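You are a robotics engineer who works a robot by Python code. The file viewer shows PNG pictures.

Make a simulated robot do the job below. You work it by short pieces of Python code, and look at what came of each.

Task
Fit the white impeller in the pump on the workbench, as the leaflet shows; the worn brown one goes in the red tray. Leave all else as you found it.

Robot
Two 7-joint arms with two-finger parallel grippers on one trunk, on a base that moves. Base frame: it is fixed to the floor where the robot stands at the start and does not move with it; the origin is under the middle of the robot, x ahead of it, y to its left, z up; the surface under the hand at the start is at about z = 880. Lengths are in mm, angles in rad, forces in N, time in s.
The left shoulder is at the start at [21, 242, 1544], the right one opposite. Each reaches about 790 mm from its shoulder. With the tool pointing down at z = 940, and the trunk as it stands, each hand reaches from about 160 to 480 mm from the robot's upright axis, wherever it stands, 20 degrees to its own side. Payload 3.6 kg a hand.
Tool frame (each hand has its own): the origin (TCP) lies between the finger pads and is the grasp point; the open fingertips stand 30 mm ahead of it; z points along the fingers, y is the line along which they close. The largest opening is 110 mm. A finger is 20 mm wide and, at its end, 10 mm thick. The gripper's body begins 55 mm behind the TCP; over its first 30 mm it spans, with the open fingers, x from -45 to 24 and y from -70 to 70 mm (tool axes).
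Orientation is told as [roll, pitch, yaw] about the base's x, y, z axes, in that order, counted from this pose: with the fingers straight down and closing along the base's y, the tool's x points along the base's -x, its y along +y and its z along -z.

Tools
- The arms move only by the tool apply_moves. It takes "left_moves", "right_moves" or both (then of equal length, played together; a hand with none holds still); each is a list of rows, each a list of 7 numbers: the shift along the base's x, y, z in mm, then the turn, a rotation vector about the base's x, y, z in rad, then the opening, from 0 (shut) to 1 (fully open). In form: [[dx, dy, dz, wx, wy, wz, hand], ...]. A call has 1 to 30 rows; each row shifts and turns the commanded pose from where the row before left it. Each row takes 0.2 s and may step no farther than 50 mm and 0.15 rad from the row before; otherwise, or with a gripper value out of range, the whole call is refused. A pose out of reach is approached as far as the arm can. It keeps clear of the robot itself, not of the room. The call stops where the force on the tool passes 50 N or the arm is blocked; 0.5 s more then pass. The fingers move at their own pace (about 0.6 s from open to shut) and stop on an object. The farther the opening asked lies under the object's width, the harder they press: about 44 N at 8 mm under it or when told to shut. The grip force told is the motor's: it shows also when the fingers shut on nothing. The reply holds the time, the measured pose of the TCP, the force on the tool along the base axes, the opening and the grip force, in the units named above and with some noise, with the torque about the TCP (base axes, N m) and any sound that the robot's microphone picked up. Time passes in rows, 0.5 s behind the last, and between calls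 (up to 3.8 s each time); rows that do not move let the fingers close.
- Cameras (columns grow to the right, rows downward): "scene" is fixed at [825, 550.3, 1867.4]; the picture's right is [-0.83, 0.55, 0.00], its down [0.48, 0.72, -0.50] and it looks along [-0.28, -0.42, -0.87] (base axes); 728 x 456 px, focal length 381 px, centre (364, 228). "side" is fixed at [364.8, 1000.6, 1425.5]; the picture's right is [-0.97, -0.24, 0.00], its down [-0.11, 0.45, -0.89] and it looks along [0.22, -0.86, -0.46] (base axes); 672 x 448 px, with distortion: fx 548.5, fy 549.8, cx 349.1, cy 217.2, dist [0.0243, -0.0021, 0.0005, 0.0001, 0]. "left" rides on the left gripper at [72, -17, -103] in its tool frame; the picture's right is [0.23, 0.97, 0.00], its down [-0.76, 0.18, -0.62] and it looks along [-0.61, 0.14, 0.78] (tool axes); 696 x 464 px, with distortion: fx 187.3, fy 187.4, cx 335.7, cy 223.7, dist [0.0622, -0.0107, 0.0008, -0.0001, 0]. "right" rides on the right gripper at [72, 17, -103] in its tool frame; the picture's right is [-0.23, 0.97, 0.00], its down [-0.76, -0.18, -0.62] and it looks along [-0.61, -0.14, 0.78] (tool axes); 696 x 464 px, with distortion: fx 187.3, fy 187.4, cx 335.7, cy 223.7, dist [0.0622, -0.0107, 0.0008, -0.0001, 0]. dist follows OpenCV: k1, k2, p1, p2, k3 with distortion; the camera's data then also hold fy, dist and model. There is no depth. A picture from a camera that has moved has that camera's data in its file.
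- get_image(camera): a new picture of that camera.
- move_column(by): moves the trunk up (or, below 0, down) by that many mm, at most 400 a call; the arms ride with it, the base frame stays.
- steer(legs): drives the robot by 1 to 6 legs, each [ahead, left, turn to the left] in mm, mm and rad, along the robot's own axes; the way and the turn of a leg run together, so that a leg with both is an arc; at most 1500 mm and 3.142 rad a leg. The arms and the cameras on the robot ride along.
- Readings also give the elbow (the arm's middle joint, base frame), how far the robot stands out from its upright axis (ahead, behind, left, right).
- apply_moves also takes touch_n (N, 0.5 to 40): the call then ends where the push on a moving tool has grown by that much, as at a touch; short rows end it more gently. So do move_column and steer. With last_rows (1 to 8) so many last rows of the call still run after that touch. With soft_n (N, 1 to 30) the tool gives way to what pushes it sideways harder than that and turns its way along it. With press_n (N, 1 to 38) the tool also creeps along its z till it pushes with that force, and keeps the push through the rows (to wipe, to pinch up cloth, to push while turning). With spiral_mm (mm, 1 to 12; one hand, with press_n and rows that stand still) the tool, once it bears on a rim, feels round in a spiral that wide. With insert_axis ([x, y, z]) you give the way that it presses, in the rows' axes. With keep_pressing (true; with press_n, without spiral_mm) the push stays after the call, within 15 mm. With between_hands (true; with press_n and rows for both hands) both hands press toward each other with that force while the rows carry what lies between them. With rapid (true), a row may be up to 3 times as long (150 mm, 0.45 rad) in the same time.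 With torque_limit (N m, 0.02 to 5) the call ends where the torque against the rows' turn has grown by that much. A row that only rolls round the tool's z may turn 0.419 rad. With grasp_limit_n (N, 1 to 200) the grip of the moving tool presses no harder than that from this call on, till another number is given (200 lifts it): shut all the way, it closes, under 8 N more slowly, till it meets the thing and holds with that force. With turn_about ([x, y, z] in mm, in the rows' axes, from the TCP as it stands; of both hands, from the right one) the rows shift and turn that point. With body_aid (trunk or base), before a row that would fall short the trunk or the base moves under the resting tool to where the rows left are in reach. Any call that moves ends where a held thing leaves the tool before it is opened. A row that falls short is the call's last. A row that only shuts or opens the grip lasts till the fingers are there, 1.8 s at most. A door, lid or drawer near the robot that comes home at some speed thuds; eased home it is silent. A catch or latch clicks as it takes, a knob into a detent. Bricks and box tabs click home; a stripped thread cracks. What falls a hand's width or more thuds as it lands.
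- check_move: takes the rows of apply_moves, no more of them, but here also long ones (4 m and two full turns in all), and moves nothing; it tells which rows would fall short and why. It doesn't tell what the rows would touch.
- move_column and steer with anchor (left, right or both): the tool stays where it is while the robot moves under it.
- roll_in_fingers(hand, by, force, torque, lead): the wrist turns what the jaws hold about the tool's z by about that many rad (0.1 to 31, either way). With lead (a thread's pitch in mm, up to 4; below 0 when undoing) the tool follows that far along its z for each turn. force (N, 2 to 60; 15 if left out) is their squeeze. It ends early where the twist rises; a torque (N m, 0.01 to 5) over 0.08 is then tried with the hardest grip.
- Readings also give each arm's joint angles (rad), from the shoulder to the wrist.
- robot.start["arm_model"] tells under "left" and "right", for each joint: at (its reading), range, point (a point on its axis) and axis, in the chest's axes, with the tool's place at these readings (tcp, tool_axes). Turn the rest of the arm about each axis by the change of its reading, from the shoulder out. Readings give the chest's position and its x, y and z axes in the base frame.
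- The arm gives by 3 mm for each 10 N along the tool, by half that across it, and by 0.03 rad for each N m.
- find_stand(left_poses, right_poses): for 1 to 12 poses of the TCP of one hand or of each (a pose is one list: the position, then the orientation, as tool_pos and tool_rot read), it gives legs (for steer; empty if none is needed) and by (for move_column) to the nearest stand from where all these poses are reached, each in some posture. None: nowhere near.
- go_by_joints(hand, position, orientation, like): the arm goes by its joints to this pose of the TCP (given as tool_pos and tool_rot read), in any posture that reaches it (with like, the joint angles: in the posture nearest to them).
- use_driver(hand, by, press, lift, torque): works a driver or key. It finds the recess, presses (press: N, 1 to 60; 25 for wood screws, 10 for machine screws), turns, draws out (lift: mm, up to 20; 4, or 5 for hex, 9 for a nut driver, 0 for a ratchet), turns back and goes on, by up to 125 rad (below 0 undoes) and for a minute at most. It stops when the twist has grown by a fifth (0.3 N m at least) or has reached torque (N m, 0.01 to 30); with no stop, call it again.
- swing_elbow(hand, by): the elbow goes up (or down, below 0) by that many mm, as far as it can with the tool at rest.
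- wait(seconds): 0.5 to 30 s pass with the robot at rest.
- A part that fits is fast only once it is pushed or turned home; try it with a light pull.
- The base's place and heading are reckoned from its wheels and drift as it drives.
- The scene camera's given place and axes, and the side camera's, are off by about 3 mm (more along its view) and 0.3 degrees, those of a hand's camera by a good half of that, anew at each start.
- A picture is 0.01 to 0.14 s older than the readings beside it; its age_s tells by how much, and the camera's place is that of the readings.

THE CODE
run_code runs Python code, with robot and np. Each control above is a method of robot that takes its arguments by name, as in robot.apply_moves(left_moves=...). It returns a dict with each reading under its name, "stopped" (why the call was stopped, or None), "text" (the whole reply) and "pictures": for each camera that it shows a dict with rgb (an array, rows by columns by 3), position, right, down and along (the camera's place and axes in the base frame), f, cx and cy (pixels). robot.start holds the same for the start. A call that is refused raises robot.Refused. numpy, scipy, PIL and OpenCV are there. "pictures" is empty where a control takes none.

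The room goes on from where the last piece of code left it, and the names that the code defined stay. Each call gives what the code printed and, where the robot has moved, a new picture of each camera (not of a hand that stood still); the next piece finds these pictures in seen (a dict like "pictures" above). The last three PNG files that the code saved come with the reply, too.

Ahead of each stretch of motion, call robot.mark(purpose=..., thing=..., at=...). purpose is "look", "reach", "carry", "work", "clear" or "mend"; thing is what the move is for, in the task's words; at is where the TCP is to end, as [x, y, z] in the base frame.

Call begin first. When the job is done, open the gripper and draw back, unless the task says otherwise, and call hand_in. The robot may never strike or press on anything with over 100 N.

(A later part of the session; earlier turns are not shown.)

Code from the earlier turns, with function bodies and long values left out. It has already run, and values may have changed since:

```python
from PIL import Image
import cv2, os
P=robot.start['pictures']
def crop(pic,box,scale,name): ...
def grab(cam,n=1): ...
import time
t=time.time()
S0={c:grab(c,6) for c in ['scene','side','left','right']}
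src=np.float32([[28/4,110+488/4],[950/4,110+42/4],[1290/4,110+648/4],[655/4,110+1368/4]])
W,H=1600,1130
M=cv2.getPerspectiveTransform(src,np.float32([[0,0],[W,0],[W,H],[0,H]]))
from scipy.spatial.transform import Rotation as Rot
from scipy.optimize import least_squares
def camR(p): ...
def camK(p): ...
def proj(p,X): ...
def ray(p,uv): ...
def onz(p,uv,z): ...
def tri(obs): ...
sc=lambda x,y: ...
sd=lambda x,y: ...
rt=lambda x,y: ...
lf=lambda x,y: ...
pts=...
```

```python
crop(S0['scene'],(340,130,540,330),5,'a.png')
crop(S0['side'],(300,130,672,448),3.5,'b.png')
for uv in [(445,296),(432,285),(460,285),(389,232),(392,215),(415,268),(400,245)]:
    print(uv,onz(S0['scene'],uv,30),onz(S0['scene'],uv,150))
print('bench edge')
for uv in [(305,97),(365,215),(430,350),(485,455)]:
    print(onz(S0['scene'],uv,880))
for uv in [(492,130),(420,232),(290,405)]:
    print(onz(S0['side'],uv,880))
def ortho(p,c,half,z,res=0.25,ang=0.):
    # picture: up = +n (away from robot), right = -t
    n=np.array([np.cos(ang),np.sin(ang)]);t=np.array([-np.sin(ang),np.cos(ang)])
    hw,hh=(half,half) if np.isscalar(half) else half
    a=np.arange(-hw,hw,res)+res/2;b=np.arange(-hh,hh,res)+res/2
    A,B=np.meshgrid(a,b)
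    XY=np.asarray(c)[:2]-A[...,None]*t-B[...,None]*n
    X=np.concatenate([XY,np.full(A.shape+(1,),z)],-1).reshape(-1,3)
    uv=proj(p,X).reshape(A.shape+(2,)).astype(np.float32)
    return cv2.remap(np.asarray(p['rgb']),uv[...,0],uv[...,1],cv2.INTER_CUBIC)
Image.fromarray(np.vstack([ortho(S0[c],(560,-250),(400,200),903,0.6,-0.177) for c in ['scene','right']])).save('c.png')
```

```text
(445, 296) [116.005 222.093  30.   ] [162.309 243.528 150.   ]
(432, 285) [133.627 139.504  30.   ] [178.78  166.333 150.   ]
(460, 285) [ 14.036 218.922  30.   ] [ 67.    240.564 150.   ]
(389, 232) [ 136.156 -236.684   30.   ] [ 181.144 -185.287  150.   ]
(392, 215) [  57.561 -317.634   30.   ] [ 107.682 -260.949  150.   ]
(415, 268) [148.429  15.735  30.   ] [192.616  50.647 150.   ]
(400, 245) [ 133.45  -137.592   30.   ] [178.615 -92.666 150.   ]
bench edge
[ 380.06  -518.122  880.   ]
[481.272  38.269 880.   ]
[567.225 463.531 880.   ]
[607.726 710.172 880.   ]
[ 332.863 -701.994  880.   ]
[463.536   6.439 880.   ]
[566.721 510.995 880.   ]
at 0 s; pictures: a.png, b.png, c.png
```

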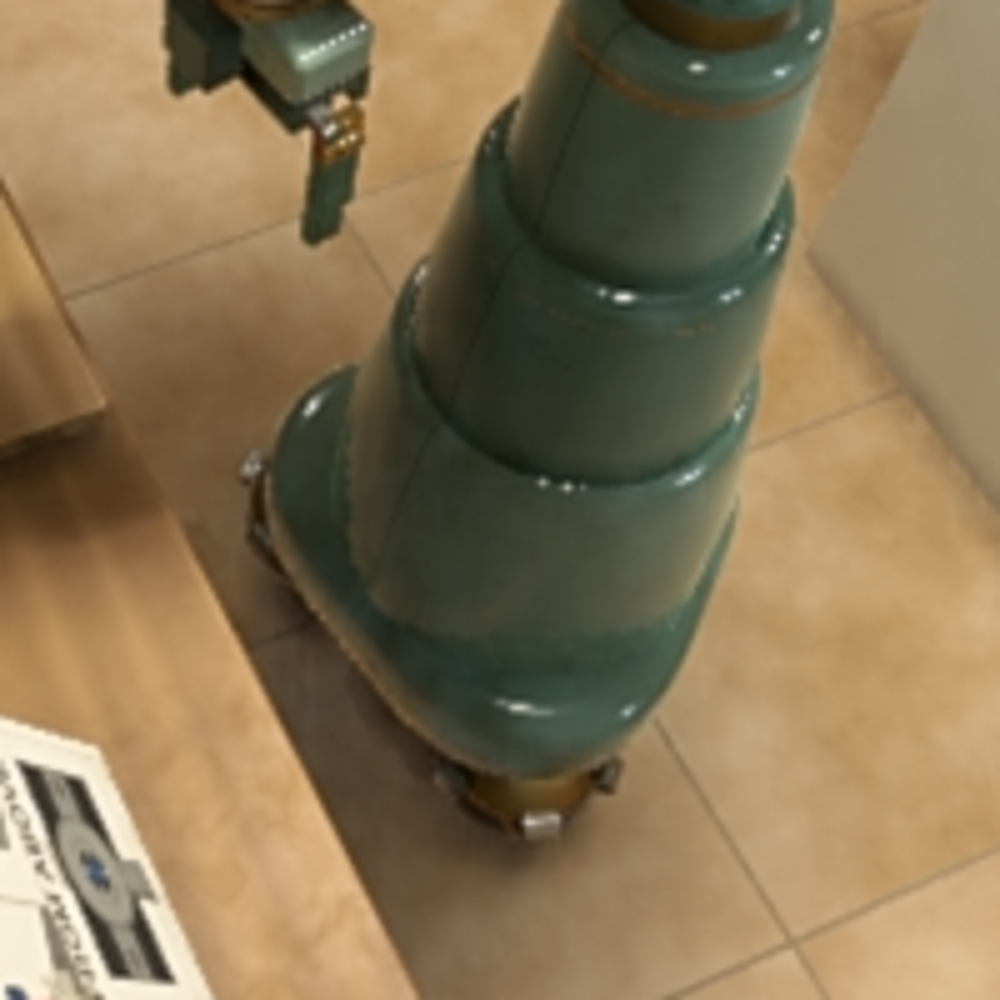

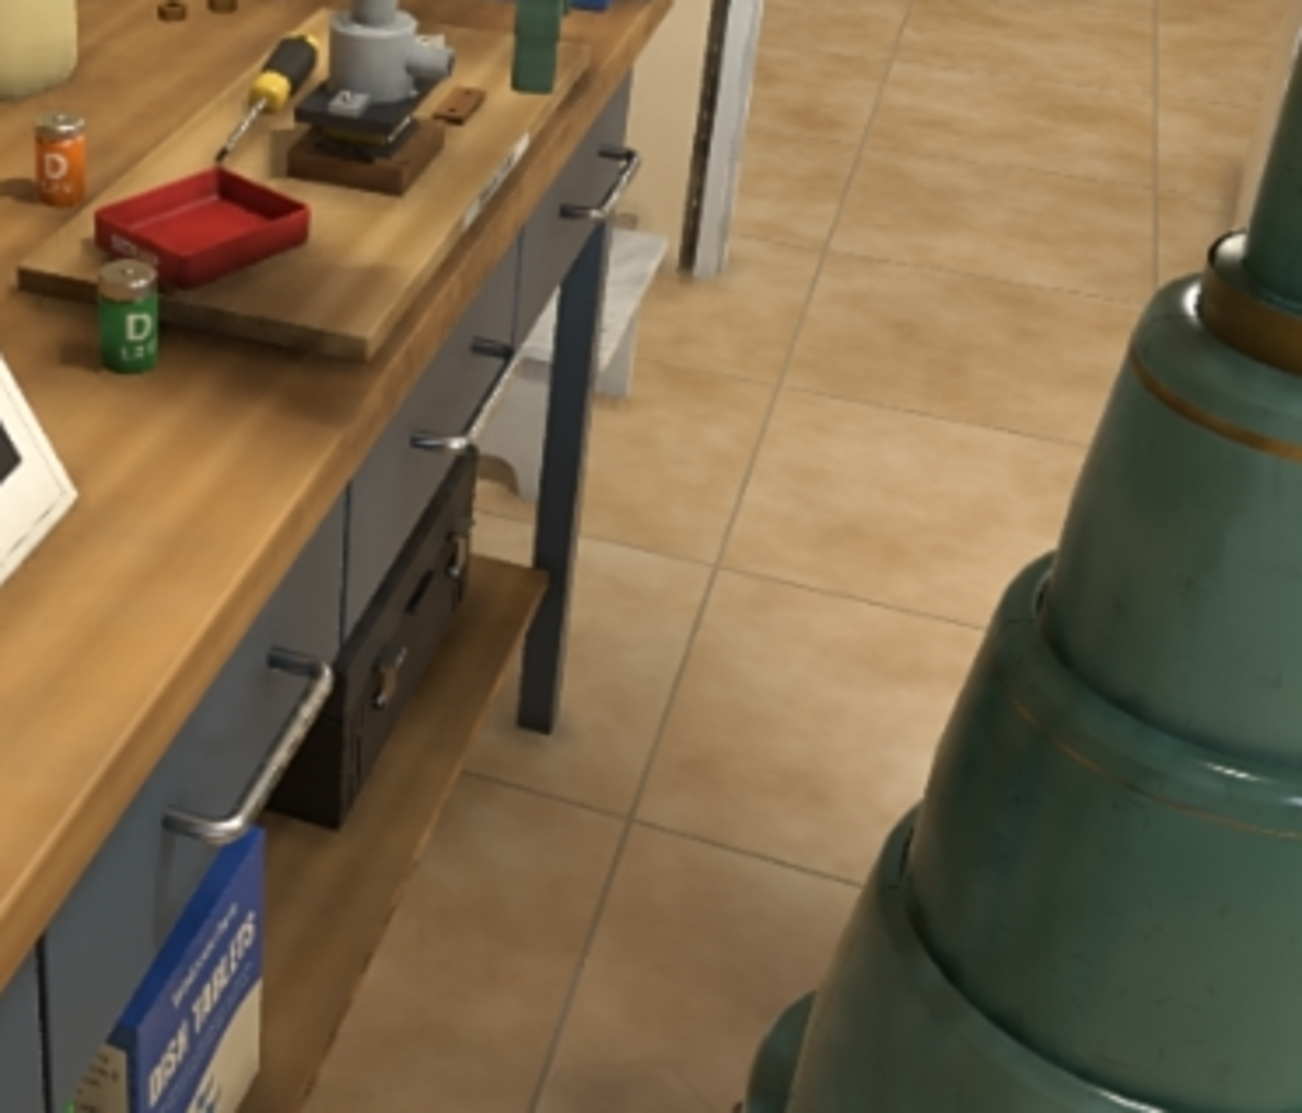

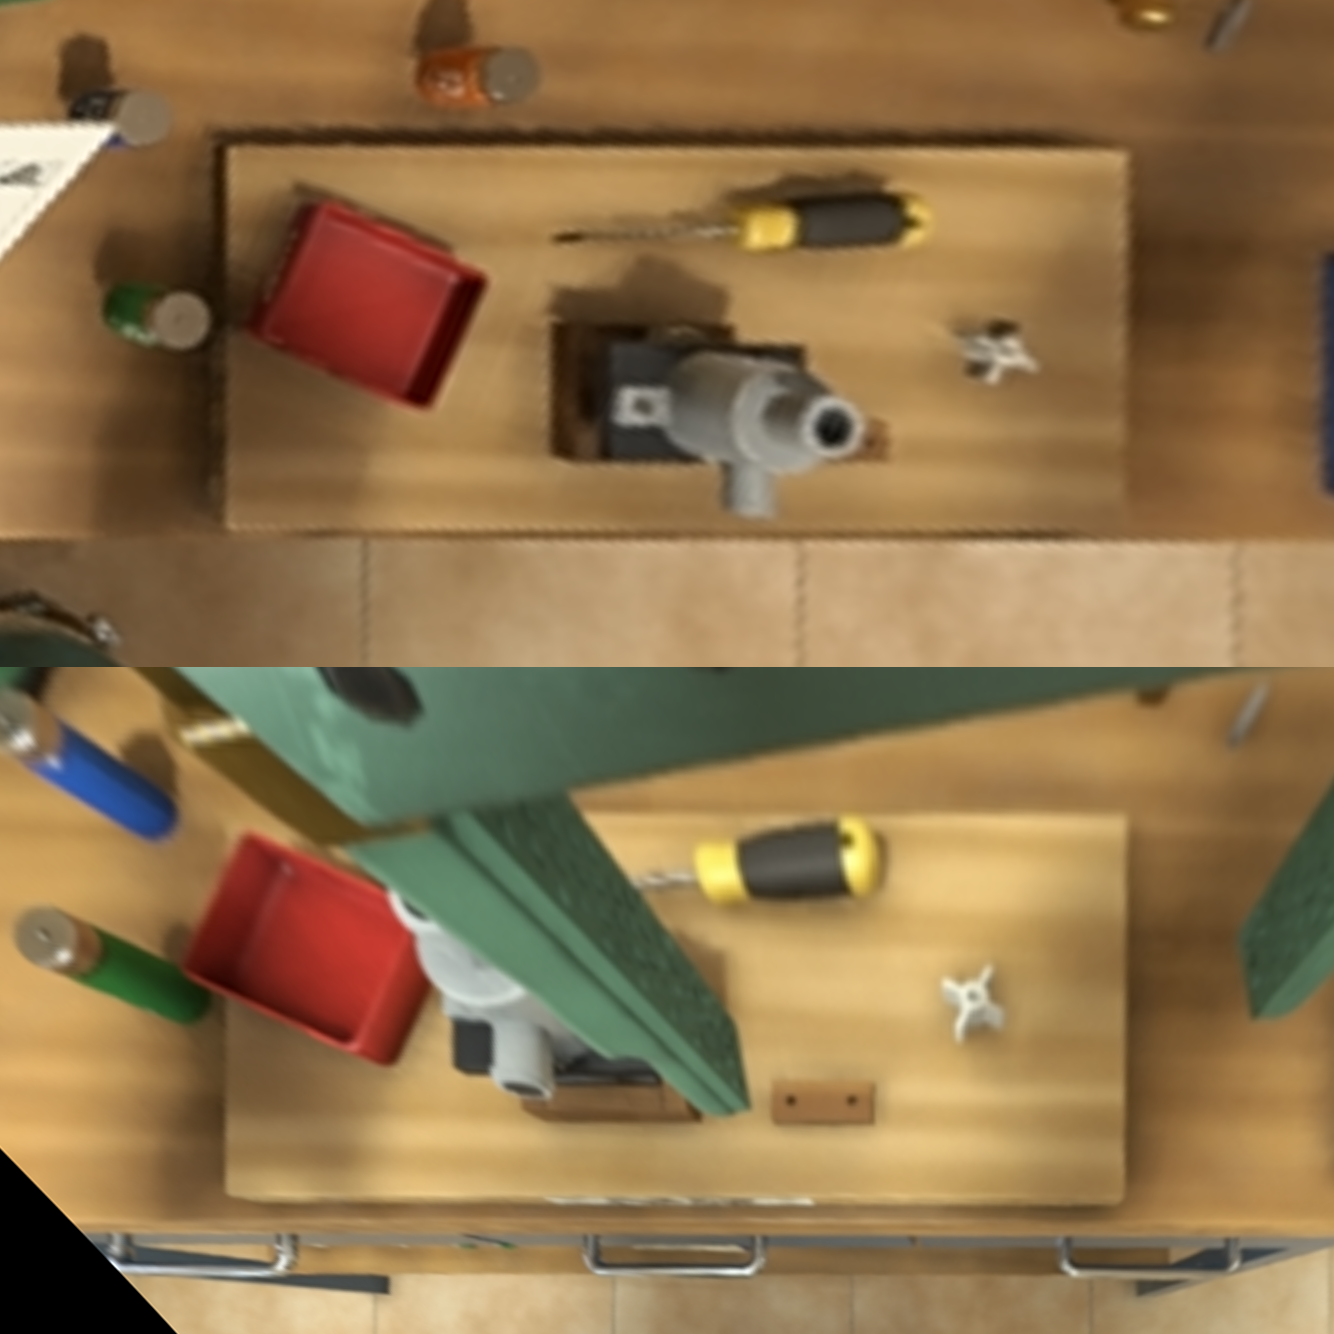

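```python
AM=robot.start['arm_model']
R0=np.diag([-1.,1,-1])
def rpy2R(r): return Rot.from_euler('xyz',r).as_matrix()@R0
def R2rpy(R): return Rot.from_matrix(R@R0.T).as_euler('xyz')
def Rz(a): return Rot.from_rotvec([0,0,a]).as_matrix()
def Rv(v): return Rot.from_rotvec(v).as_matrix()
def fk(h,q,allp=False):
    m=AM[h];R=np.eye(3);p=np.zeros(3);ps=[];ax=[]
    for i in range(7):
        a=np.array(m['axis'][i]);a=a/np.linalg.norm(a);c=np.array(m['point'][i])
        ps.append(R@c+p);ax.append(R@a)
        Ri=Rv(a*(q[i]-m['at'][i]));p=R@(c-Ri@c)+p;R=R@Ri
    T=np.array(m['tool_axes']).T;u,s,vt=np.linalg.svd(T);T=u@vt
    out=(R@np.array(m['tcp'])+p,R@T)
    return out+(np.array(ps),np.array(ax)) if allp else out
def ik(h,p,R,q0,chest,it=60,center=0.02):
    cp,cR=chest;pc=cR.T@(np.asarray(p)-cp);Rc=cR.T@R
    rg=np.array(AM[h]['range']);q=np.array(q0,float);mid=rg.mean(1);hw=(rg[:,1]-rg[:,0])/2
    for k in range(it):
        pp,RR,ps,ax=fk(h,q,True)
        e=np.r_[(pc-pp)/300,Rot.from_matrix(Rc@RR.T).as_rotvec()]
        if np.linalg.norm(e)<1e-4 and k>2:break
        J=np.r_[np.cross(ax,pp-ps).T/300,ax.T]
        Ji=J.T@np.linalg.inv(J@J.T+1e-4*np.eye(6))
        dq=Ji@e-(np.eye(7)-Ji@J)@(center*((q-mid)/hw)**7*5)
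        dq*=min(1,0.3/np.abs(dq).max());q=np.clip(q+dq,rg[:,0],rg[:,1])
    return q,np.linalg.norm(e[:3])*300,np.linalg.norm(e[3:]),cR@ps[3]+cp
def follow(h,poses,q0,chest,verbose=True):
    q=np.array(q0);cp,cR=chest;p,R=fk(h,q);p=cR@p+cp;R=cR@R
    for name,p1,R1 in poses:
        rv=Rot.from_matrix(R1@R.T).as_rotvec();n=int(max(np.linalg.norm(p1-p)/40,np.linalg.norm(rv)/0.15))+1;w=0
        for s in np.linspace(0,1,n+1)[1:]:
            q,e1,e2,el=ik(h,p+(p1-p)*s,Rv(rv*s)@R,q,chest);w=max(w,e1)
        p,R=p1,R1
        if verbose:print(f'{h} {name:10s}',q.round(2),f'err {w:.1f} {e2:.3f} elbow',el.round())
    return q
ANG=-0.177
nv=np.array([np.cos(ANG),np.sin(ANG),0]);tv=np.array([-np.sin(ANG),np.cos(ANG),0]);zv=np.array([0,0,1.])
B=lambda n,t,z:nv*n+tv*t+zv*z
D=lambda yaw:Rz(ANG+yaw)@R0
for (n0,t0,z0) in [(170,-190,1420)]:
    chest=(B(n0,t0,z0),Rz(ANG));print(n0,t0,z0)
    for a in [np.pi/4,np.pi/3,np.pi/2]:
        Hl=B(560,-170,1180);Rl=Rv(-nv*a)@D(-np.pi/2)
        sdir=Rl[:,0]
        Rr=Rv(nv*(np.pi/2-a))@D(np.pi/2)
        Rr2=Rv(nv*(np.pi/2-a))@D(0)
        print('a',a,sdir,Rr[:,2],Rr[:,0])
        follow('left',[('above',B(660,-183,1050),D(-np.pi/2)),('driver',B(660,-183,935),D(-np.pi/2)),('up',B(660,-183,1050),D(-np.pi/2)),('hand',Hl,Rl),('park',B(520,100,1120),D(0)),('pump',B(562,-122,1010),D(0)),('tray',B(613,46,940),D(0)),('imp',B(587,-329,935),D(-0.5)),('scrR',B(562,-167,1000),D(-np.pi/2))],AM['left']['at'],chest)
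        follow('right',[('pre',Hl-sdir*150,Rr),('hand',Hl-sdir*55,Rr),('sR',B(562,-167,1140),D(np.pi/2)),('sL',B(562,-77,1140),D(np.pi/2)),('sL',B(562,-77,1140),D(0))],AM['right']['at'],chest)
```

```text
170 -190 1420
a 0.7853981633974483 [ 0.125  0.696 -0.707] [ 0.125  0.696 -0.707] [-0.125 -0.696 -0.707]
left above      [ 0.89 -0.07 -0.9   0.99  1.3  -2.04 -0.12] err 0.0 0.000 elbow [ 435.  -72. 1239.]
left driver     [ 0.96 -0.31 -1.11  0.21  1.18 -1.34 -0.64] err 0.2 0.000 elbow [ 415. -143. 1265.]
left up         [ 0.95 -0.03 -1.04  0.99  1.41 -1.96 -0.1 ] err 0.0 0.000 elbow [ 447.  -63. 1251.]
left hand       [ 0.62  0.4  -0.69  1.91  1.77 -1.71 -0.06] err 0.0 0.000 elbow [ 401.   87. 1194.]
left park       [ 0.73  1.04 -0.94  2.09  1.84 -2.02  1.58] err 0.0 0.000 elbow [ 370.  248. 1300.]
left pump       [ 0.79  0.32 -1.23  1.57  1.47 -1.95  1.73] err 0.0 0.000 elbow [ 428.   51. 1212.]
left tray       [ 0.7   0.56 -1.1   1.3   1.37 -1.59  1.12] err 0.0 0.000 elbow [ 408.  125. 1216.]
left imp        [ 0.91 -0.4  -1.36  0.21  1.25 -1.36  0.75] err 168.6 0.188 elbow [ 393. -168. 1263.]
left scrR       [ 1.57 -0.03 -2.41  1.44 -1.65  0.86 -3.  ] err 1164.9 0.532 elbow [ 497.  -65. 1399.]
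right pre        [ 2.42 -0.4   2.57  2.06  1.01  1.78 -0.04] err 164.4 0.253 elbow [ 339. -390. 1624.]
right hand       [ 2.31 -0.4   2.57  2.12  1.3   1.64 -0.05] err 185.9 0.448 elbow [ 360. -394. 1599.]
right sR         [ 2.5  -0.4   2.57  2.41  1.58  0.7   0.72] err 378.2 1.230 elbow [ 322. -387. 1640.]
right sL         [ 2.65 -0.4   2.57  2.51  1.9   0.72  0.67] err 485.2 1.569 elbow [ 288. -381. 1667.]
right sL         [ 2.65 -0.4   2.57  2.51  1.9   0.72  2.24] err 486.3 1.568 elbow [ 287. -381. 1668.]
a 1.0471975511965976 [ 0.088  0.492 -0.866] [ 0.088  0.492 -0.866] [-0.152 -0.852 -0.5  ]
left above      [ 0.89 -0.07 -0.9   0.99  1.3  -2.04 -0.12] err 0.0 0.000 elbow [ 435.  -72. 1239.]
left driver     [ 0.96 -0.31 -1.11  0.21  1.18 -1.34 -0.64] err 0.2 0.000 elbow [ 415. -143. 1265.]
left up         [ 0.95 -0.03 -1.04  0.99  1.41 -1.96 -0.1 ] err 0.0 0.000 elbow [ 447.  -63. 1251.]
left hand       [ 0.47  0.39 -0.56  1.88  1.83 -1.52 -0.34] err 0.0 0.000 elbow [ 367.   93. 1169.]
left park       [ 0.68  1.03 -0.88  2.09  1.85 -2.06  1.59] err 0.0 0.000 elbow [ 367.  246. 1292.]
left pump       [ 0.76  0.32 -1.19  1.57  1.46 -1.98  1.73] err 0.0 0.000 elbow [ 423.   49. 1207.]
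left tray       [ 0.69  0.55 -1.07  1.3   1.35 -1.61  1.12] err 0.0 0.000 elbow [ 405.  123. 1213.]
left imp        [ 0.91 -0.4  -1.36  0.21  1.24 -1.36  0.75] err 168.6 0.188 elbow [ 393. -168. 1263.]
left scrR       [-1.15 -0.4  -2.57  0.03 -2.86  2.86 -3.  ] err 1156.8 2.143 elbow [ -91.  -70. 1328.]
right pre        [ 2.62 -0.4   2.57  2.1   0.98  1.56  0.28] err 296.5 0.453 elbow [ 294. -382. 1663.]
right hand       [ 2.48 -0.4   2.57  2.2   1.31  1.37  0.21] err 235.2 0.624 elbow [ 325. -387. 1637.]
right sR         [ 2.5  -0.4   2.57  2.41  1.58  0.7   0.72] err 378.2 1.230 elbow [ 322. -387. 1640.]
right sL         [ 2.65 -0.4   2.57  2.51  1.9   0.72  0.67] err 485.2 1.569 elbow [ 288. -381. 1667.]
right sL         [ 2.65 -0.4   2.57  2.51  1.9   0.72  2.24] err 486.3 1.568 elbow [ 287. -381. 1668.]
a 1.5707963267948966 [-0.  0. -1.] [ 0.  0. -1.] [-0.176 -0.984  0.   ]
left above      [ 0.89 -0.07 -0.9   0.99  1.3  -2.04 -0.12] err 0.0 0.000 elbow [ 435.  -72. 1239.]
left driver     [ 0.96 -0.31 -1.11  0.21  1.18 -1.34 -0.64] err 0.2 0.000 elbow [ 415. -143. 1265.]
left up         [ 0.95 -0.03 -1.04  0.99  1.41 -1.96 -0.1 ] err 0.0 0.000 elbow [ 447.  -63. 1251.]
left hand       [ 0.26  0.26 -0.36  1.69  2.2  -1.41 -0.89] err 0.0 0.000 elbow [ 310.   68. 1133.]
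left park       [ 0.64  1.   -0.82  2.09  1.86 -2.11  1.6 ] err 0.0 0.000 elbow [ 365.  243. 1283.]
left pump       [ 0.74  0.31 -1.16  1.57  1.45 -2.01  1.73] err 0.0 0.000 elbow [ 418.   47. 1202.]
left tray       [ 0.67  0.54 -1.03  1.3   1.34 -1.63  1.11] err 0.0 0.000 elbow [ 403.  121. 1209.]
left imp        [ 0.91 -0.4  -1.35  0.21  1.24 -1.36  0.75] err 168.6 0.188 elbow [ 393. -168. 1263.]
left scrR       [-1.15 -0.4  -2.57  0.03 -2.86  2.86 -3.  ] err 1149.0 2.081 elbow [ -91.  -70. 1328.]
right pre        [ 2.06  0.12 -1.84  1.58 -1.58  1.66 -3.  ] err 380.3 0.869 elbow [ 385. -518. 1560.]
right hand       [ 1.95  0.08 -2.    1.63 -1.59  1.4  -3.  ] err 0.0 0.717 elbow [ 402. -510. 1524.]
right sR         [ 1.81 -0.   -2.16  1.57 -1.61  1.17 -3.  ] err 0.0 0.615 elbow [ 417. -488. 1479.]
right sL         [ 1.71 -0.25 -2.07  1.24 -1.62  1.32 -3.  ] err 0.0 0.701 elbow [ 419. -411. 1447.]
right sL         [ 1.6  -0.2  -1.93  1.24 -1.84  1.47 -2.15] err 0.0 0.000 elbow [ 422. -424. 1420.]
at 0 s; pictures: none, as the robot has not moved
```

```python
def Rax(a,th):
    K=np.array([[0,-a[2],a[1]],[a[2],0,-a[0]],[-a[1],a[0],0]]);return np.eye(3)+np.sin(th)*K+(1-np.cos(th))*K@K
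_M={}
for h in AM:
    m=AM[h];ax=np.array(m['axis']);ax/=np.linalg.norm(ax,axis=1)[:,None];T=np.array(m['tool_axes']).T;u,s,vt=np.linalg.svd(T)
    _M[h]=(ax,np.array(m['point']),np.array(m['at']),np.array(m['tcp']),u@vt)
def fk(h,q,allp=False):
    A,C,at,tcp,T=_M[h];R=np.eye(3);p=np.zeros(3);ps=[];ax=[]
    for i in range(7):
        ps.append(R@C[i]+p);ax.append(R@A[i]);Ri=Rax(A[i],q[i]-at[i]);p=R@(C[i]-Ri@C[i])+p;R=R@Ri
    out=(R@tcp+p,R@T)
    return out+(np.array(ps),np.array(ax)) if allp else out
def ik2(h,p,R,q0,chest):
    cp,cR=chest;pc=cR.T@(np.asarray(p)-cp);Rc=cR.T@R
    rg=np.array(AM[h]['range']);rg[6]=[-7,7];q0=np.array(q0,float)
    def f(q):
        pp,RR=fk(h,q)
        lim=np.maximum(0,0.35-np.minimum(q-rg[:,0],rg[:,1]-q))
        return np.r_[(pc-pp),300*(Rc-RR).ravel(),3*lim,0.3*(q-q0)[:6]]
    r=least_squares(f,np.clip(q0,rg[:,0]+1e-3,rg[:,1]-1e-3),bounds=(rg[:,0],rg[:,1]),max_nfev=80)
    q=r.x;pp,RR,ps,ax=fk(h,q,True)
    return q,np.linalg.norm(r.fun[:12]),cR@ps[3]+cp,np.minimum(q-rg[:,0],rg[:,1]-q)[:6].min()
def ev(h,poses,chest,q0=None):
    for name,p,R in poses:
        q,e,el,mg=ik2(h,p,R,AM[h]['at'] if q0 is None else q0,chest)
        print(f'{h:5s} {name:8s}',q.round(2),f'err {e:.1f} margin {mg:.2f} elbow(n,t,z)',np.array([el@nv,el@tv,el[2]]).round())
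def Rzx(z,x):
    z=np.array(z,float);z/=np.linalg.norm(z);x=np.array(x,float);x=x-z*(x@z);x/=np.linalg.norm(x);return np.c_[x,np.cross(z,x),z]
print('A: left parts')
chest=(B(215,-225,1440),Rz(ANG))
ev('left',[('driver',B(660,-183,935),D(-np.pi/2)),('hand',B(560,-200,1130),Rzx(-tv+nv*.3,-zv)),('pump',B(562,-122,1010),D(0)),('pumpup',B(562,-122,1110),D(0)),('tray',B(613,46,940),D(0)),('imp',B(587,-329,935),D(-0.5)),('park',B(531,-259,940),D(-1.57))],chest)
ev('right',[('pre',B(560,-200,1270),D(0.7)),('sR',B(562,-167,1140),D(0.7)),('sL',B(562,-77,1140),D(0.7)),('sLup',B(562,-77,1220),D(0.7))],chest)
print('B: right parts')
chest=(B(200,-80,1440),Rz(ANG))
ev('right',[('driver',B(660,-183,935),D(np.pi/2)),('hand',B(640,-100,1090),Rzx(tv*.5+nv,zv)),('pump',B(562,-122,1010),D(0)),('pumpup',B(562,-122,1110),D(0)),('tray',B(605,30,940),D(0)),('imp',B(587,-329,935),D(0)),('park',B(531,-259,940),D(1.57))],chest)
ev('left',[('pre',B(640,-100,1230),D(-0.7)),('sR',B(562,-167,1140),D(-0.7)),('sL',B(562,-77,1140),D(-0.7)),('sRup',B(562,-167,1220),D(-0.7))],chest)
```

```text
A: left parts
left  driver   [ 0.61 -0.07 -0.78  0.9   0.89 -1.69 -0.42] err 0.0 margin 0.33 elbow(n,t,z) [ 429.  -24. 1198.]
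left  hand     [-0.15 -0.06 -0.06  1.83  1.89 -1.47 -1.03] err 0.0 margin 0.34 elbow(n,t,z) [ 216.   -4. 1128.]
left  pump     [ 0.14 -0.03 -0.42  1.75  0.97 -2.43  1.37] err 0.0 margin 0.37 elbow(n,t,z) [ 306.   -4. 1136.]
left  pumpup   [ 0.65  0.41 -0.96  1.96  1.81 -2.51  2.14] err 0.0 margin 0.35 elbow(n,t,z) [ 427.  120. 1216.]
left  tray     [ 0.21  0.21 -0.17  1.44  0.89 -1.97  0.78] err 0.0 margin 0.62 elbow(n,t,z) [ 326.   78. 1147.]
left  imp      [ 0.78 -0.31 -1.41  0.67  1.19 -1.47  0.99] err 0.0 margin 0.09 elbow(n,t,z) [ 440. -107. 1239.]
left  park     [ 0.36 -0.07 -0.98  1.32  0.88 -1.92  0.01] err 0.0 margin 0.34 elbow(n,t,z) [ 359.  -28. 1156.]
right pre      [ 1.04  0.01 -1.05  1.74  2.86  2.86  2.57] err 43.5 margin 0.00 elbow(n,t,z) [ 512. -444. 1296.]
right sR       [ 0.75 -0.08 -1.03  1.61  2.64  2.72  2.51] err 0.0 margin 0.14 elbow(n,t,z) [ 457. -416. 1225.]
right sL       [ 0.75 -0.39 -0.98  1.25  2.58  2.54  2.57] err 0.0 margin 0.01 elbow(n,t,z) [ 437. -325. 1248.]
right sLup     [ 1.   -0.37 -1.04  1.32  2.7   2.77  2.56] err 0.0 margin 0.04 elbow(n,t,z) [ 480. -332. 1299.]
B: right parts
right driver   [ 0.49 -0.16 -0.23  0.96  2.56  1.77  1.31] err 0.0 margin 0.24 elbow(n,t,z) [ 388. -264. 1182.]
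right hand     [ 1.   -0.4   2.57  0.96  2.64  1.91  2.8 ] err 128.4 margin 0.00 elbow(n,t,z) [ 453. -214. 1261.]
right pump     [ 0.27 -0.07 -0.59  1.58  2.36  2.35  2.88] err 0.0 margin 0.33 elbow(n,t,z) [ 327. -283. 1148.]
right pumpup   [ 0.62  0.16 -0.9   1.79  2.63  2.71  3.05] err 0.0 margin 0.16 elbow(n,t,z) [ 416. -350. 1197.]
right tray     [ 0.62 -0.4  -0.79  0.65  2.86  1.6   3.48] err 18.7 margin 0.00 elbow(n,t,z) [ 399. -181. 1226.]
right imp      [ 0.16 -0.06  0.1   1.47  2.41  1.99  2.39] err 0.0 margin 0.34 elbow(n,t,z) [ 299. -305. 1138.]
right park     [-0.01 -0.06 -0.14  1.68  2.38  2.06  1.01] err 0.0 margin 0.34 elbow(n,t,z) [ 244. -299. 1129.]
left  pre      [ 1.17  0.02 -1.08  1.41  2.06 -2.52  1.48] err 0.0 margin 0.35 elbow(n,t,z) [ 512.  144. 1330.]
left  sR       [ 0.96 -0.1  -1.23  1.45  1.75 -2.32  1.5 ] err 0.0 margin 0.30 elbow(n,t,z) [ 478.  104. 1273.]
left  sL       [ 0.85  0.15 -1.11  1.74  1.87 -2.52  1.58] err 0.0 margin 0.35 elbow(n,t,z) [ 463.  181. 1245.]
left  sRup     [ 1.19 -0.09 -1.25  1.52  2.06 -2.4   1.69] err 0.0 margin 0.31 elbow(n,t,z) [ 509.  107. 1334.]
at 0 s; pictures: none, as the robot has not moved
```

```python
def ik3(h,p,R,q0,chest,it=40):
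    cp,cR=chest;pc=cR.T@(np.asarray(p)-cp);Rc=cR.T@R
    rg=np.array(AM[h]['range']);rg[6]=[-9,9];q=np.array(q0,float)
    for k in range(it):
        pp,RR,ps,ax=fk(h,q,True)
        e=np.r_[(pc-pp)/300,cv2.Rodrigues(Rc@RR.T)[0].ravel()]
        J=np.r_[np.cross(ax,pp-ps).T/300,ax.T]
        lo=np.maximum(0,0.45-(q-rg[:,0]));hi=np.maximum(0,0.45-(rg[:,1]-q));w=0.02*((lo>0)|(hi>0))
        A=np.r_[J,np.diag(w),0.006*np.eye(7)];b=np.r_[e,w*(lo-hi),np.zeros(7)]
        dq=np.linalg.solve(A.T@A,A.T@b);mx=np.abs(dq).max()
        q=q+dq*min(1,0.3/mx)
        if mx<1e-3:break
    mg=np.minimum(q-rg[:,0],rg[:,1]-q)[:6].min()
    return q,np.linalg.norm(e)*300,mg
def score(h,poses,chest,q0):
    s=9
    for nm,p,R in poses:
        q,e,mg=ik3(h,p,R,q0,chest);s=min(s,mg-max(0,e-1)/50)
    return s
qL=[0.5,0,-0.8,1.4,1.2,-2,0.5];qR=[0.4,0,-0.3,1.4,2.4,2.1,1.8]
LA=[('driver',B(660,-183,935),D(-np.pi/2)),('pumpup',B(562,-122,1090),D(0)),('tray',B(613,46,940),D(0)),('imp',B(587,-329,935),D(-0.5))]
RA=[('sR',B(562,-167,1160),D(1.5)),('sL',B(562,-77,1130),D(1.5)),('sLup',B(562,-77,1210),D(1.5))]
RB=[('driver',B(660,-183,935),D(np.pi/2)),('pumpup',B(562,-122,1090),D(1.5)),('tray',B(605,25,940),D(1.5)),('imp',B(587,-329,935),D(1))]
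LB=[('sR',B(562,-167,1130),D(-1.5)),('sL',B(562,-77,1160),D(-1.5)),('sRup',B(562,-167,1210),D(-1.5))]
zs=[1380,1420,1460,1500,1545,1600]
for n0 in [190,230]:
  for t0 in [-190,-215,-240]:
    print('A',n0,t0,'parts',np.array([score('left',LA,(B(n0,t0,z),Rz(ANG)),qL) for z in zs]).round(2),'drv',np.array([score('right',RA,(B(n0,t0,z),Rz(ANG)),qR) for z in zs]).round(2))
  for t0 in [-20,-45,-70]:
    print('B',n0,t0,'parts',np.array([score('right',RB,(B(n0,t0,z),Rz(ANG)),qR) for z in zs]).round(2),'drv',np.array([score('left',LB,(B(n0,t0,z),Rz(ANG)),qL) for z in zs]).round(2))
```

```text
A 190 -190 parts [-0.03 -0.4  -0.79 -1.22 -1.74 -2.43] drv [-0.03  0.04  0.07  0.05  0.01 -0.05]
A 190 -215 parts [ 0.11 -0.01 -0.46 -0.9  -1.44 -2.16] drv [-0.01  0.01 -0.01 -0.04 -0.07 -0.15]
A 190 -240 parts [ 0.22  0.14 -0.05 -0.59 -1.15 -1.89] drv [-0.07 -0.09 -0.1  -0.13 -0.17 -0.33]
B 190 -20 parts [ 0.05  0.05 -0.02 -0.35 -1.08 -1.89] drv [ 0.15  0.14  0.13  0.1   0.06 -0.06]
B 190 -45 parts [ 0.04 -0.02 -0.11 -0.75 -1.45 -2.24] drv [0.24 0.23 0.22 0.2  0.17 0.09]
B 190 -70 parts [-0.04 -0.12 -0.5  -1.2  -1.84 -2.62] drv [0.32 0.32 0.31 0.29 0.26 0.2 ]
A 230 -190 parts [ 0.08  0.   -0.29 -0.75 -1.29 -1.99] drv [-0.07 -0.    0.07  0.1   0.08  0.03]
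A 230 -215 parts [ 0.19  0.13  0.02 -0.41 -0.97 -1.7 ] drv [-0.05  0.03  0.05  0.02 -0.   -0.06]
A 230 -240 parts [ 0.28  0.23  0.16 -0.04 -0.67 -1.41] drv [-0.03 -0.03 -0.05 -0.06 -0.09 -0.16]
B 230 -20 parts [ 0.03  0.11  0.08 -0.   -0.4  -1.29] drv [0.17 0.17 0.16 0.15 0.12 0.06]
B 230 -45 parts [ 0.03  0.07  0.   -0.1  -0.77 -1.65] drv [0.25 0.25 0.25 0.24 0.21 0.16]
B 230 -70 parts [ 0.04 -0.01 -0.08 -0.4  -1.2  -2.06] drv [0.34 0.33 0.33 0.32 0.3  0.26]
at 0 s; pictures: none, as the robot has not moved
```

```python
toB=lambda X:np.array([X@nv,X@tv,X[2]])
s_=S0['scene'];d_=S0['side'];r_=S0['right']
for k,o in {'nozzle':[(s_,(219,118)),(d_,(337,74))],'sprayer top':[(s_,(155,117)),(d_,(290,53))],'orange':[(s_,(258.5,197.5)),(d_,(317,165))],'leaflet top':[(s_,(292,258)),(d_,(237.5,120.5))],'leaflet bot':[(s_,(360,279)),(d_,(322.5,272))],'vise':[(s_,(287,49)),(r_,(180,141))]}.items():
    X,r=tri([(p,np.array(u,float)) for p,u in o]);print(k,toB(X),r)
chest=(B(220,-45,1425),Rz(ANG))
def follow(h,poses,q0,chest):
    q=np.array(q0);p=None
    for name,p1,R1 in poses:
        if p is None:p,R=p1,R1
        rv=Rot.from_matrix(R1@R.T).as_rotvec();n=int(max(np.linalg.norm(p1-p)/40,np.linalg.norm(rv)/0.15))+1;w=0;m=9;js=0
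        for s in np.linspace(0,1,n+1)[1:]:
            qn,e,mg=ik3(h,p+(p1-p)*s,Rv(rv*s)@R,q,chest);w=max(w,e);m=min(m,mg);js=max(js,np.abs(qn-q).max());q=qn
        p,R=p1,R1
        el=chest[1]@fk(h,q,True)[2][3]+chest[0]
        print(f'{h:5s} {name:8s}',q.round(2),f'err {w:.1f} margin {m:.2f} step {js:.2f} elbow',toB(el).round())
    return q
follow('right',[('pump',B(562,-122,1010),D(0.8)),('pumpup',B(562,-122,1080),D(0.8)),('tray',B(605,25,945),D(1.2)),('imp',B(587,-329,935),D(0.8)),('hpark',B(520,-340,950),D(0.8)),('spark',B(531,-223,940),D(1.57))],qR,chest)
for a,e,P_ in [(60,0,B(620,-10,1090)),(90,20,B(580,10,1100)),(70,20,B(600,0,1100))]:
    a=np.radians(a);e=np.radians(e);zR=np.cos(e)*(np.cos(a)*nv+np.sin(a)*tv)-np.sin(e)*zv;RR=Rzx(zR,zv);d=-RR[:,0]
    print(np.degrees([a,e]))
    follow('right',[('driver',B(660,-183,935),D(np.pi/2)),('up',B(660,-150,1080),D(np.pi/2)),('hand',P_,RR)],qR,chest)
    RL=Rzx(d,-RR[:,1] if RR[:,1]@nv>0 else RR[:,1])
    follow('left',[('pre',P_-d*130,RL),('hand',P_-d*55,RL),('sL',B(562,-77,1150),D(-0.5)),('sR',B(562,-167,1150),D(-0.5))],qL,chest)
```

```text
nozzle [ 769.229 -185.56  1116.461] [-0.345  0.624  0.555 -0.321]
sprayer top [ 919.272 -218.508 1149.049] [-0.221  0.427  0.417 -0.227]
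orange [747.109 -23.105 939.102] [-0.255  0.525  0.416 -0.216]
leaflet top [ 717.491  312.891 1146.985] [-0.34   0.787  0.625 -0.294]
leaflet bot [565.592 312.753 886.817] [-0.225  0.507  0.327 -0.156]
vise [ 454.796 -545.342  989.665] [ 7.463  4.992 -1.802  3.063]
right pump     [ 0.26  0.1  -0.65  1.77  2.43  2.47  2.09] err 0.0 margin 0.40 step 0.37 elbow [ 344. -299. 1130.]
right pumpup   [ 0.52  0.26 -0.86  1.91  2.61  2.7   2.22] err 0.1 margin 0.16 step 0.13 elbow [ 408. -345. 1168.]
right tray     [ 0.46 -0.35 -0.64  0.94  2.58  1.84  2.08] err 0.1 margin 0.05 step 0.23 elbow [ 388. -162. 1179.]
right imp      [0.1  0.02 0.11 1.59 2.44 2.1  1.52] err 0.1 margin 0.15 step 0.18 elbow [ 299. -296. 1118.]
right hpark    [-0.11  0.04  0.14  1.87  2.42  2.21  1.44] err 0.0 margin 0.44 step 0.14 elbow [ 234. -304. 1112.]
right spark    [-0.06  0.04 -0.24  1.8   2.42  2.15  1.07] err 0.0 margin 0.44 step 0.06 elbow [ 250. -292. 1112.]
[60.  0.]
right driver   [ 0.38 -0.09 -0.22  1.21  2.5   1.95  1.18] err 0.0 margin 0.31 step 0.62 elbow [ 380. -251. 1147.]
right up       [ 0.59  0.11 -0.59  1.56  2.51  2.61  1.14] err 0.0 margin 0.25 step 0.18 elbow [ 433. -306. 1180.]
right hand     [ 0.67  0.53 -1.52  1.63  1.14  0.43  2.55] err 0.1 margin 0.33 step 0.43 elbow [ 416. -418. 1203.]
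left  pre      [ 1.22  0.27 -1.2   1.73  2.18 -2.41  1.75] err 0.0 margin 0.45 step 1.25 elbow [ 532.  254. 1329.]
left  hand     [ 0.98  0.24 -1.13  1.69  1.91 -2.39  1.61] err 0.0 margin 0.45 step 0.14 elbow [ 504.  246. 1264.]
left  sL       [ 1.03  0.1  -1.27  1.74  1.95 -2.37  1.87] err 0.0 margin 0.48 step 0.09 elbow [ 512.  199. 1271.]
left  sR       [ 1.31 -0.15 -1.57  1.42  1.93 -1.91  1.68] err 0.0 margin 0.25 step 0.34 elbow [ 533.  121. 1347.]
[90. 20.]
right driver   [ 0.38 -0.09 -0.22  1.21  2.5   1.95  1.18] err 0.0 margin 0.31 step 0.62 elbow [ 380. -251. 1147.]
right up       [ 0.59  0.11 -0.59  1.56  2.51  2.61  1.14] err 0.0 margin 0.25 step 0.18 elbow [ 433. -306. 1180.]
right hand     [ 0.13 -0.67  0.31  1.68  2.78  2.38  3.73] err 0.1 margin -0.27 step 0.17 elbow [ 299.  -99. 1182.]
left  pre      [ 0.79  0.49 -0.71  2.1   2.16 -2.41  2.13] err 0.0 margin 0.41 step 1.63 elbow [ 457.  326. 1240.]
left  hand     [ 0.56  0.34 -0.66  2.02  1.86 -2.41  1.96] err 0.0 margin 0.44 step 0.15 elbow [ 419.  284. 1184.]
left  sL       [ 1.01  0.09 -1.25  1.74  1.95 -2.41  1.89] err 0.0 margin 0.45 step 0.14 elbow [ 509.  198. 1265.]
left  sR       [ 1.31 -0.15 -1.57  1.42  1.93 -1.91  1.68] err 0.0 margin 0.25 step 0.37 elbow [ 533.  121. 1347.]
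[70. 20.]
right driver   [ 0.38 -0.09 -0.22  1.21  2.5   1.95  1.18] err 0.0 margin 0.31 step 0.62 elbow [ 380. -251. 1147.]
right up       [ 0.59  0.11 -0.59  1.56  2.51  2.61  1.14] err 0.0 margin 0.25 step 0.18 elbow [ 433. -306. 1180.]
right hand     [ 1.2   0.51 -2.01  1.82  2.15  0.35  1.98] err 0.3 margin -0.10 step 1.94 elbow [ 501. -415. 1311.]
left  pre      [ 0.91  0.42 -0.78  1.84  2.24 -2.41  1.71] err 0.0 margin 0.45 step 1.21 elbow [ 484.  306. 1263.]
left  hand     [ 0.7   0.3  -0.72  1.81  1.98 -2.41  1.6 ] err 0.0 margin 0.45 step 0.14 elbow [ 451.  271. 1206.]
left  sL       [ 1.01  0.09 -1.25  1.74  1.95 -2.41  1.89] err 0.1 margin 0.45 step 0.18 elbow [ 509.  198. 1265.]
left  sR       [ 1.31 -0.15 -1.57  1.42  1.93 -1.91  1.68] err 0.0 margin 0.25 step 0.37 elbow [ 533.  121. 1347.]
at 0 s; pictures: none, as the robot has not moved
```

```python
def overlay(p,box,scale,curves=(),pts=(),name=None):
    im=np.array(Image.fromarray(np.asarray(p['rgb'])).crop(box).resize((int((box[2]-box[0])*scale),int((box[3]-box[1])*scale)),Image.BICUBIC))
    f=lambda X:((proj(p,X)+0.5-np.array(box[:2]))*scale-0.5)
    for c in curves:
        cv2.polylines(im,[np.round(f(c)*16).astype(np.int32)],False,(255,0,255),1,cv2.LINE_AA,4)
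    for X in pts:
        cv2.drawMarker(im,tuple(int(round(v)) for v in f(X)[0]),(255,0,0),cv2.MARKER_CROSS,12,1)
    if name:Image.fromarray(im).save(name)
    return im
def circ(c,r,ax=(0,0,1),n=60):
    ax=np.array(ax,float);ax/=np.linalg.norm(ax);u=np.cross(ax,[1,0,0] if abs(ax[0])<.9 else [0,1,0]);u/=np.linalg.norm(u);v=np.cross(ax,u)
    a=np.linspace(0,2*np.pi,n+1);return np.asarray(c)+r*(np.outer(np.cos(a),u)+np.outer(np.sin(a),v))
overlay(S0['scene'],(270,0,560,190),5,[circ([409,45,1305],60),circ([409,45,1305],100)],[[409,45,1305],[409,45,1115.2],[392.9,-412.7,1155.2]],'a.png')
overlay(S0['side'],(380,0,560,170),6,[circ([409,45,1305],60),circ([409,45,1305],100)],[[409,45,1305],[409,100,1085.2],[409,100,1115.2]],'b.png')
for a,e,P_ in [(0,0,B(660,-50,1110)),(15,0,B(640,-30,1110)),(15,5,B(640,-30,1110))]:
    a=np.radians(a);e=np.radians(e);zR=np.cos(e)*(np.cos(a)*nv+np.sin(a)*tv)-np.sin(e)*zv;RR=Rzx(zR,zv);d=-RR[:,0]
    print(np.degrees([a,e]))
    follow('right',[('driver',B(660,-183,935),D(np.pi/2)),('up',B(650,-170,1080),D(np.pi/2)),('hand',P_,RR)],qR,chest)
    RL=Rzx(d,-RR[:,1])
    follow('left',[('pre',P_-d*130,RL),('hand',P_-d*55,RL)],qL,chest)
```

```text
[0. 0.]
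right driver   [ 0.38 -0.09 -0.22  1.21  2.5   1.95  1.18] err 0.0 margin 0.31 step 0.62 elbow [ 380. -251. 1147.]
right up       [ 0.56  0.18 -0.59  1.63  2.53  2.64  1.13] err 0.1 margin 0.22 step 0.19 elbow [ 425. -327. 1176.]
right hand     [ 0.97  0.15 -1.99  1.62  1.79  2.14  1.24] err 0.0 margin 0.27 step 0.15 elbow [ 491. -308. 1239.]
left  pre      [ 1.29  0.1  -1.18  1.45  2.16 -2.41  0.59] err 0.0 margin 0.45 step 0.96 elbow [ 544.  203. 1350.]
left  hand     [ 1.07  0.08 -1.11  1.42  1.88 -2.37  0.46] err 0.0 margin 0.45 step 0.14 elbow [ 521.  195. 1288.]
[15.  0.]
right driver   [ 0.38 -0.09 -0.22  1.21  2.5   1.95  1.18] err 0.0 margin 0.31 step 0.62 elbow [ 380. -251. 1147.]
right up       [ 0.56  0.18 -0.59  1.63  2.53  2.64  1.13] err 0.1 margin 0.22 step 0.19 elbow [ 425. -327. 1176.]
right hand     [ 0.73  0.31 -1.73  1.72  1.74  1.58  1.33] err 0.0 margin 0.27 step 0.11 elbow [ 441. -355. 1195.]
left  pre      [ 1.29  0.19 -1.2   1.6   2.21 -2.41  0.92] err 0.0 margin 0.45 step 1.01 elbow [ 542.  230. 1349.]
left  hand     [ 1.06  0.17 -1.14  1.57  1.94 -2.38  0.8 ] err 0.0 margin 0.45 step 0.14 elbow [ 518.  223. 1284.]
[15.  5.]
right driver   [ 0.38 -0.09 -0.22  1.21  2.5   1.95  1.18] err 0.0 margin 0.31 step 0.62 elbow [ 380. -251. 1147.]
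right up       [ 0.56  0.18 -0.59  1.63  2.53  2.64  1.13] err 0.1 margin 0.22 step 0.19 elbow [ 425. -327. 1176.]
right hand     [ 0.67  0.33 -1.62  1.78  1.85  1.5   1.24] err 0.0 margin 0.28 step 0.10 elbow [ 428. -361. 1186.]
left  pre      [ 1.29  0.18 -1.18  1.49  2.27 -2.41  0.84] err 0.0 margin 0.45 step 1.07 elbow [ 542.  226. 1350.]
left  hand     [ 1.07  0.16 -1.12  1.49  2.02 -2.38  0.75] err 0.0 margin 0.45 step 0.13 elbow [ 520.  220. 1288.]
at 0 s; pictures: a.png, b.png
```

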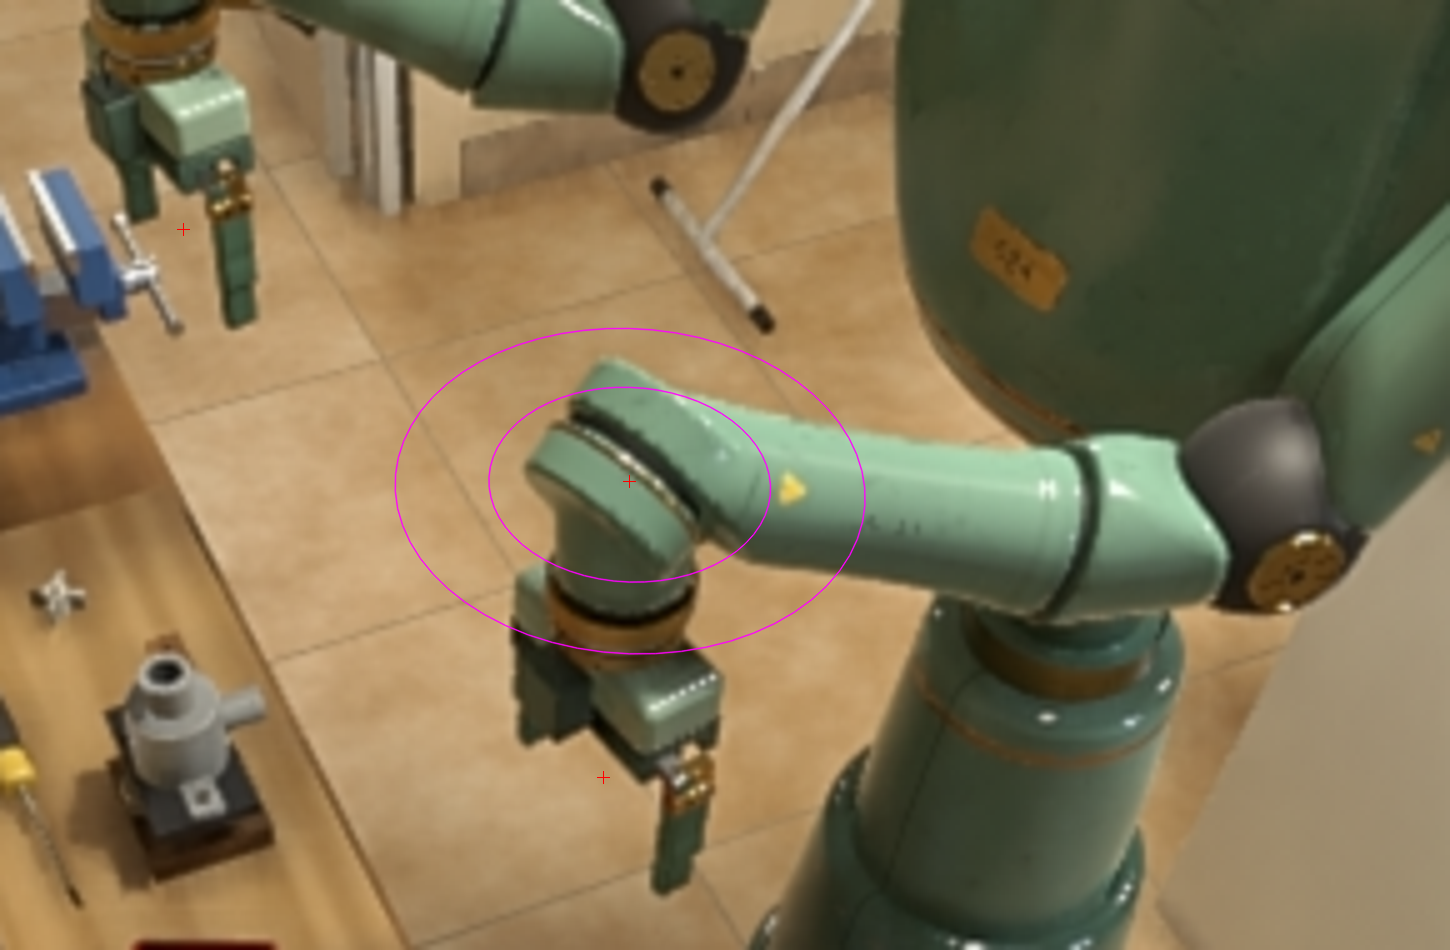

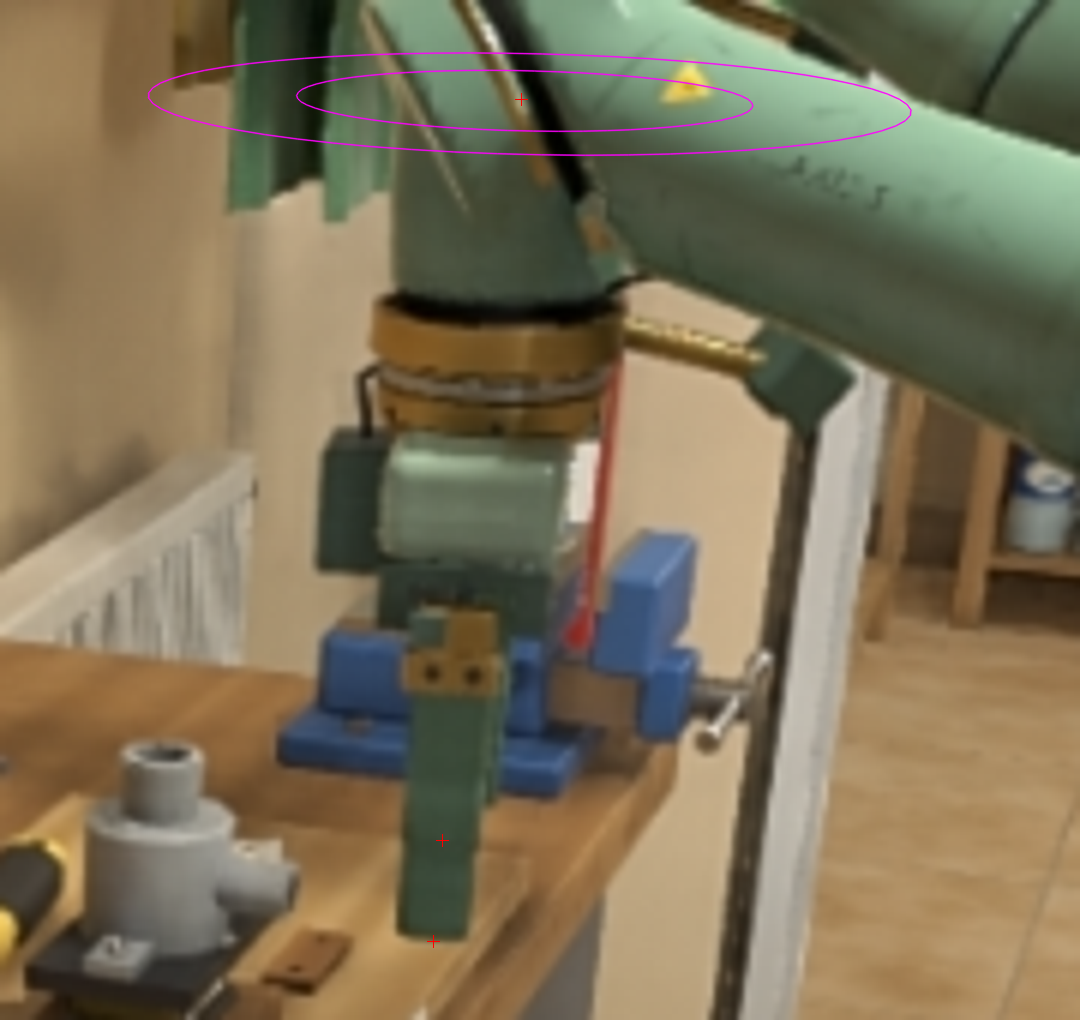

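```python
LOG=[]
def show(r,hands=('left','right')):
    global last
    last=r;LOG.append({k:v for k,v in r.items() if k!='pictures'})
    print('t',r['time'],'stopped:',r['stopped'])
    for h in hands:
        print(' ',h,'B',toB(np.array(r[h+'_tool_pos'])).round(1),'rot',r[h+'_tool_rot'],'F',r[h+'_ft_force'],'T',r[h+'_torque'],'open',r[h+'_opening'],'grip',r[h+'_grip_force'],'q',np.round(r[h+'_joint angles'],2))
    extra=[l for l in r['text'].split('\n') if not l.startswith(('time','left_','right_','trunk travel','robot x','stands out','chest '))]
    if extra:print('  ',extra)
robot.mark(purpose='reach',thing='screwdriver',at=B(660,-183,935).round(1).tolist())
r=robot.steer(legs=[[215,-58,-0.177]]);show(r)
print(r['robot x, y, heading'])
if not r['stopped']:
    r=robot.move_column(by=-120,anchor='left');show(r);print(r['text'])
```

```text
t 3.9 stopped: None
  left B [ 628.3    6.1 1116. ] rot [-0.001, -0.001, -0.175] F [-0.6, 0.0, -0.2] T [0.03, -0.03, 0.04] open 109.9 grip 0.1 q [ 0.4  -0.1  -0.54  1.4   0.93 -2.26  1.38]
  right B [ 614.9 -450.8 1155. ] rot [0.0, 0.0, -0.174] F [0.0, 0.4, -0.1] T [0.0, 0.0, 0.02] open 110.3 grip 0.2 q [0.38 0.01 0.55 1.63 1.91 2.56 1.51]
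[210.7, -78.7, -0.172]
t 5.0 stopped: None
  left B [ 628.7    6.  1116.1] rot [-0.001, -0.001, -0.173] F [0.9, 0.5, 0.1] T [-0.01, -0.01, -0.01] open 109.9 grip 0.0 q [ 0.4  -0.14 -0.48  1.48  0.99 -2.42  1.44]
  right B [ 615.7 -450.7 1129.2] rot [0.0, 0.0, -0.174] F [-0.2, -1.3, 0.6] T [0.03, 0.0, 0.01] open 110.3 grip 0.0 q [0.38 0.01 0.55 1.63 1.9  2.57 1.5 ]
   ['left hand out of reach, approached as far as the arm can: row 1']
time: 5.0
left_tool_pos: [619.9, -104.8, 1116.1]
left_tool_rot: [-0.001, -0.001, -0.173]
left_ft_force: [0.9, 0.5, 0.1]
left_torque: [-0.01, -0.01, -0.01]
left_opening: 109.9
left_grip_force: 0.0
left_joint angles: [0.396, -0.145, -0.482, 1.478, 0.988, -2.423, 1.443]
left_elbow: [400.3, 72.0, 1245.5]
left hand out of reach, approached as far as the arm can: row 1
right_tool_pos: [526.7, -552.1, 1129.2]
right_tool_rot: [0.0, 0.0, -0.174]
right_ft_force: [-0.2, -1.3, 0.6]
right_torque: [0.03, 0.0, 0.01]
right_opening: 110.3
right_grip_force: 0.0
right_joint angles: [0.384, 0.014, 0.548, 1.634, 1.904, 2.569, 1.504]
right_elbow: [322.7, -363.8, 1235.2]
trunk travel left (down, up): [-630.0, 133.0]
robot x, y, heading: [210.5, -78.6, -0.172]
stands out: [459.0, 297.0, 302.0, 482.0]
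chest position: [211.5, -79.5, 1516.5]
chest axes: [[0.985, -0.1726, -0.0045], [0.1726, 0.985, 0.0], [0.0044, -0.0008, 1.0]]
at 5 s; pictures: scene, right, left, side
```

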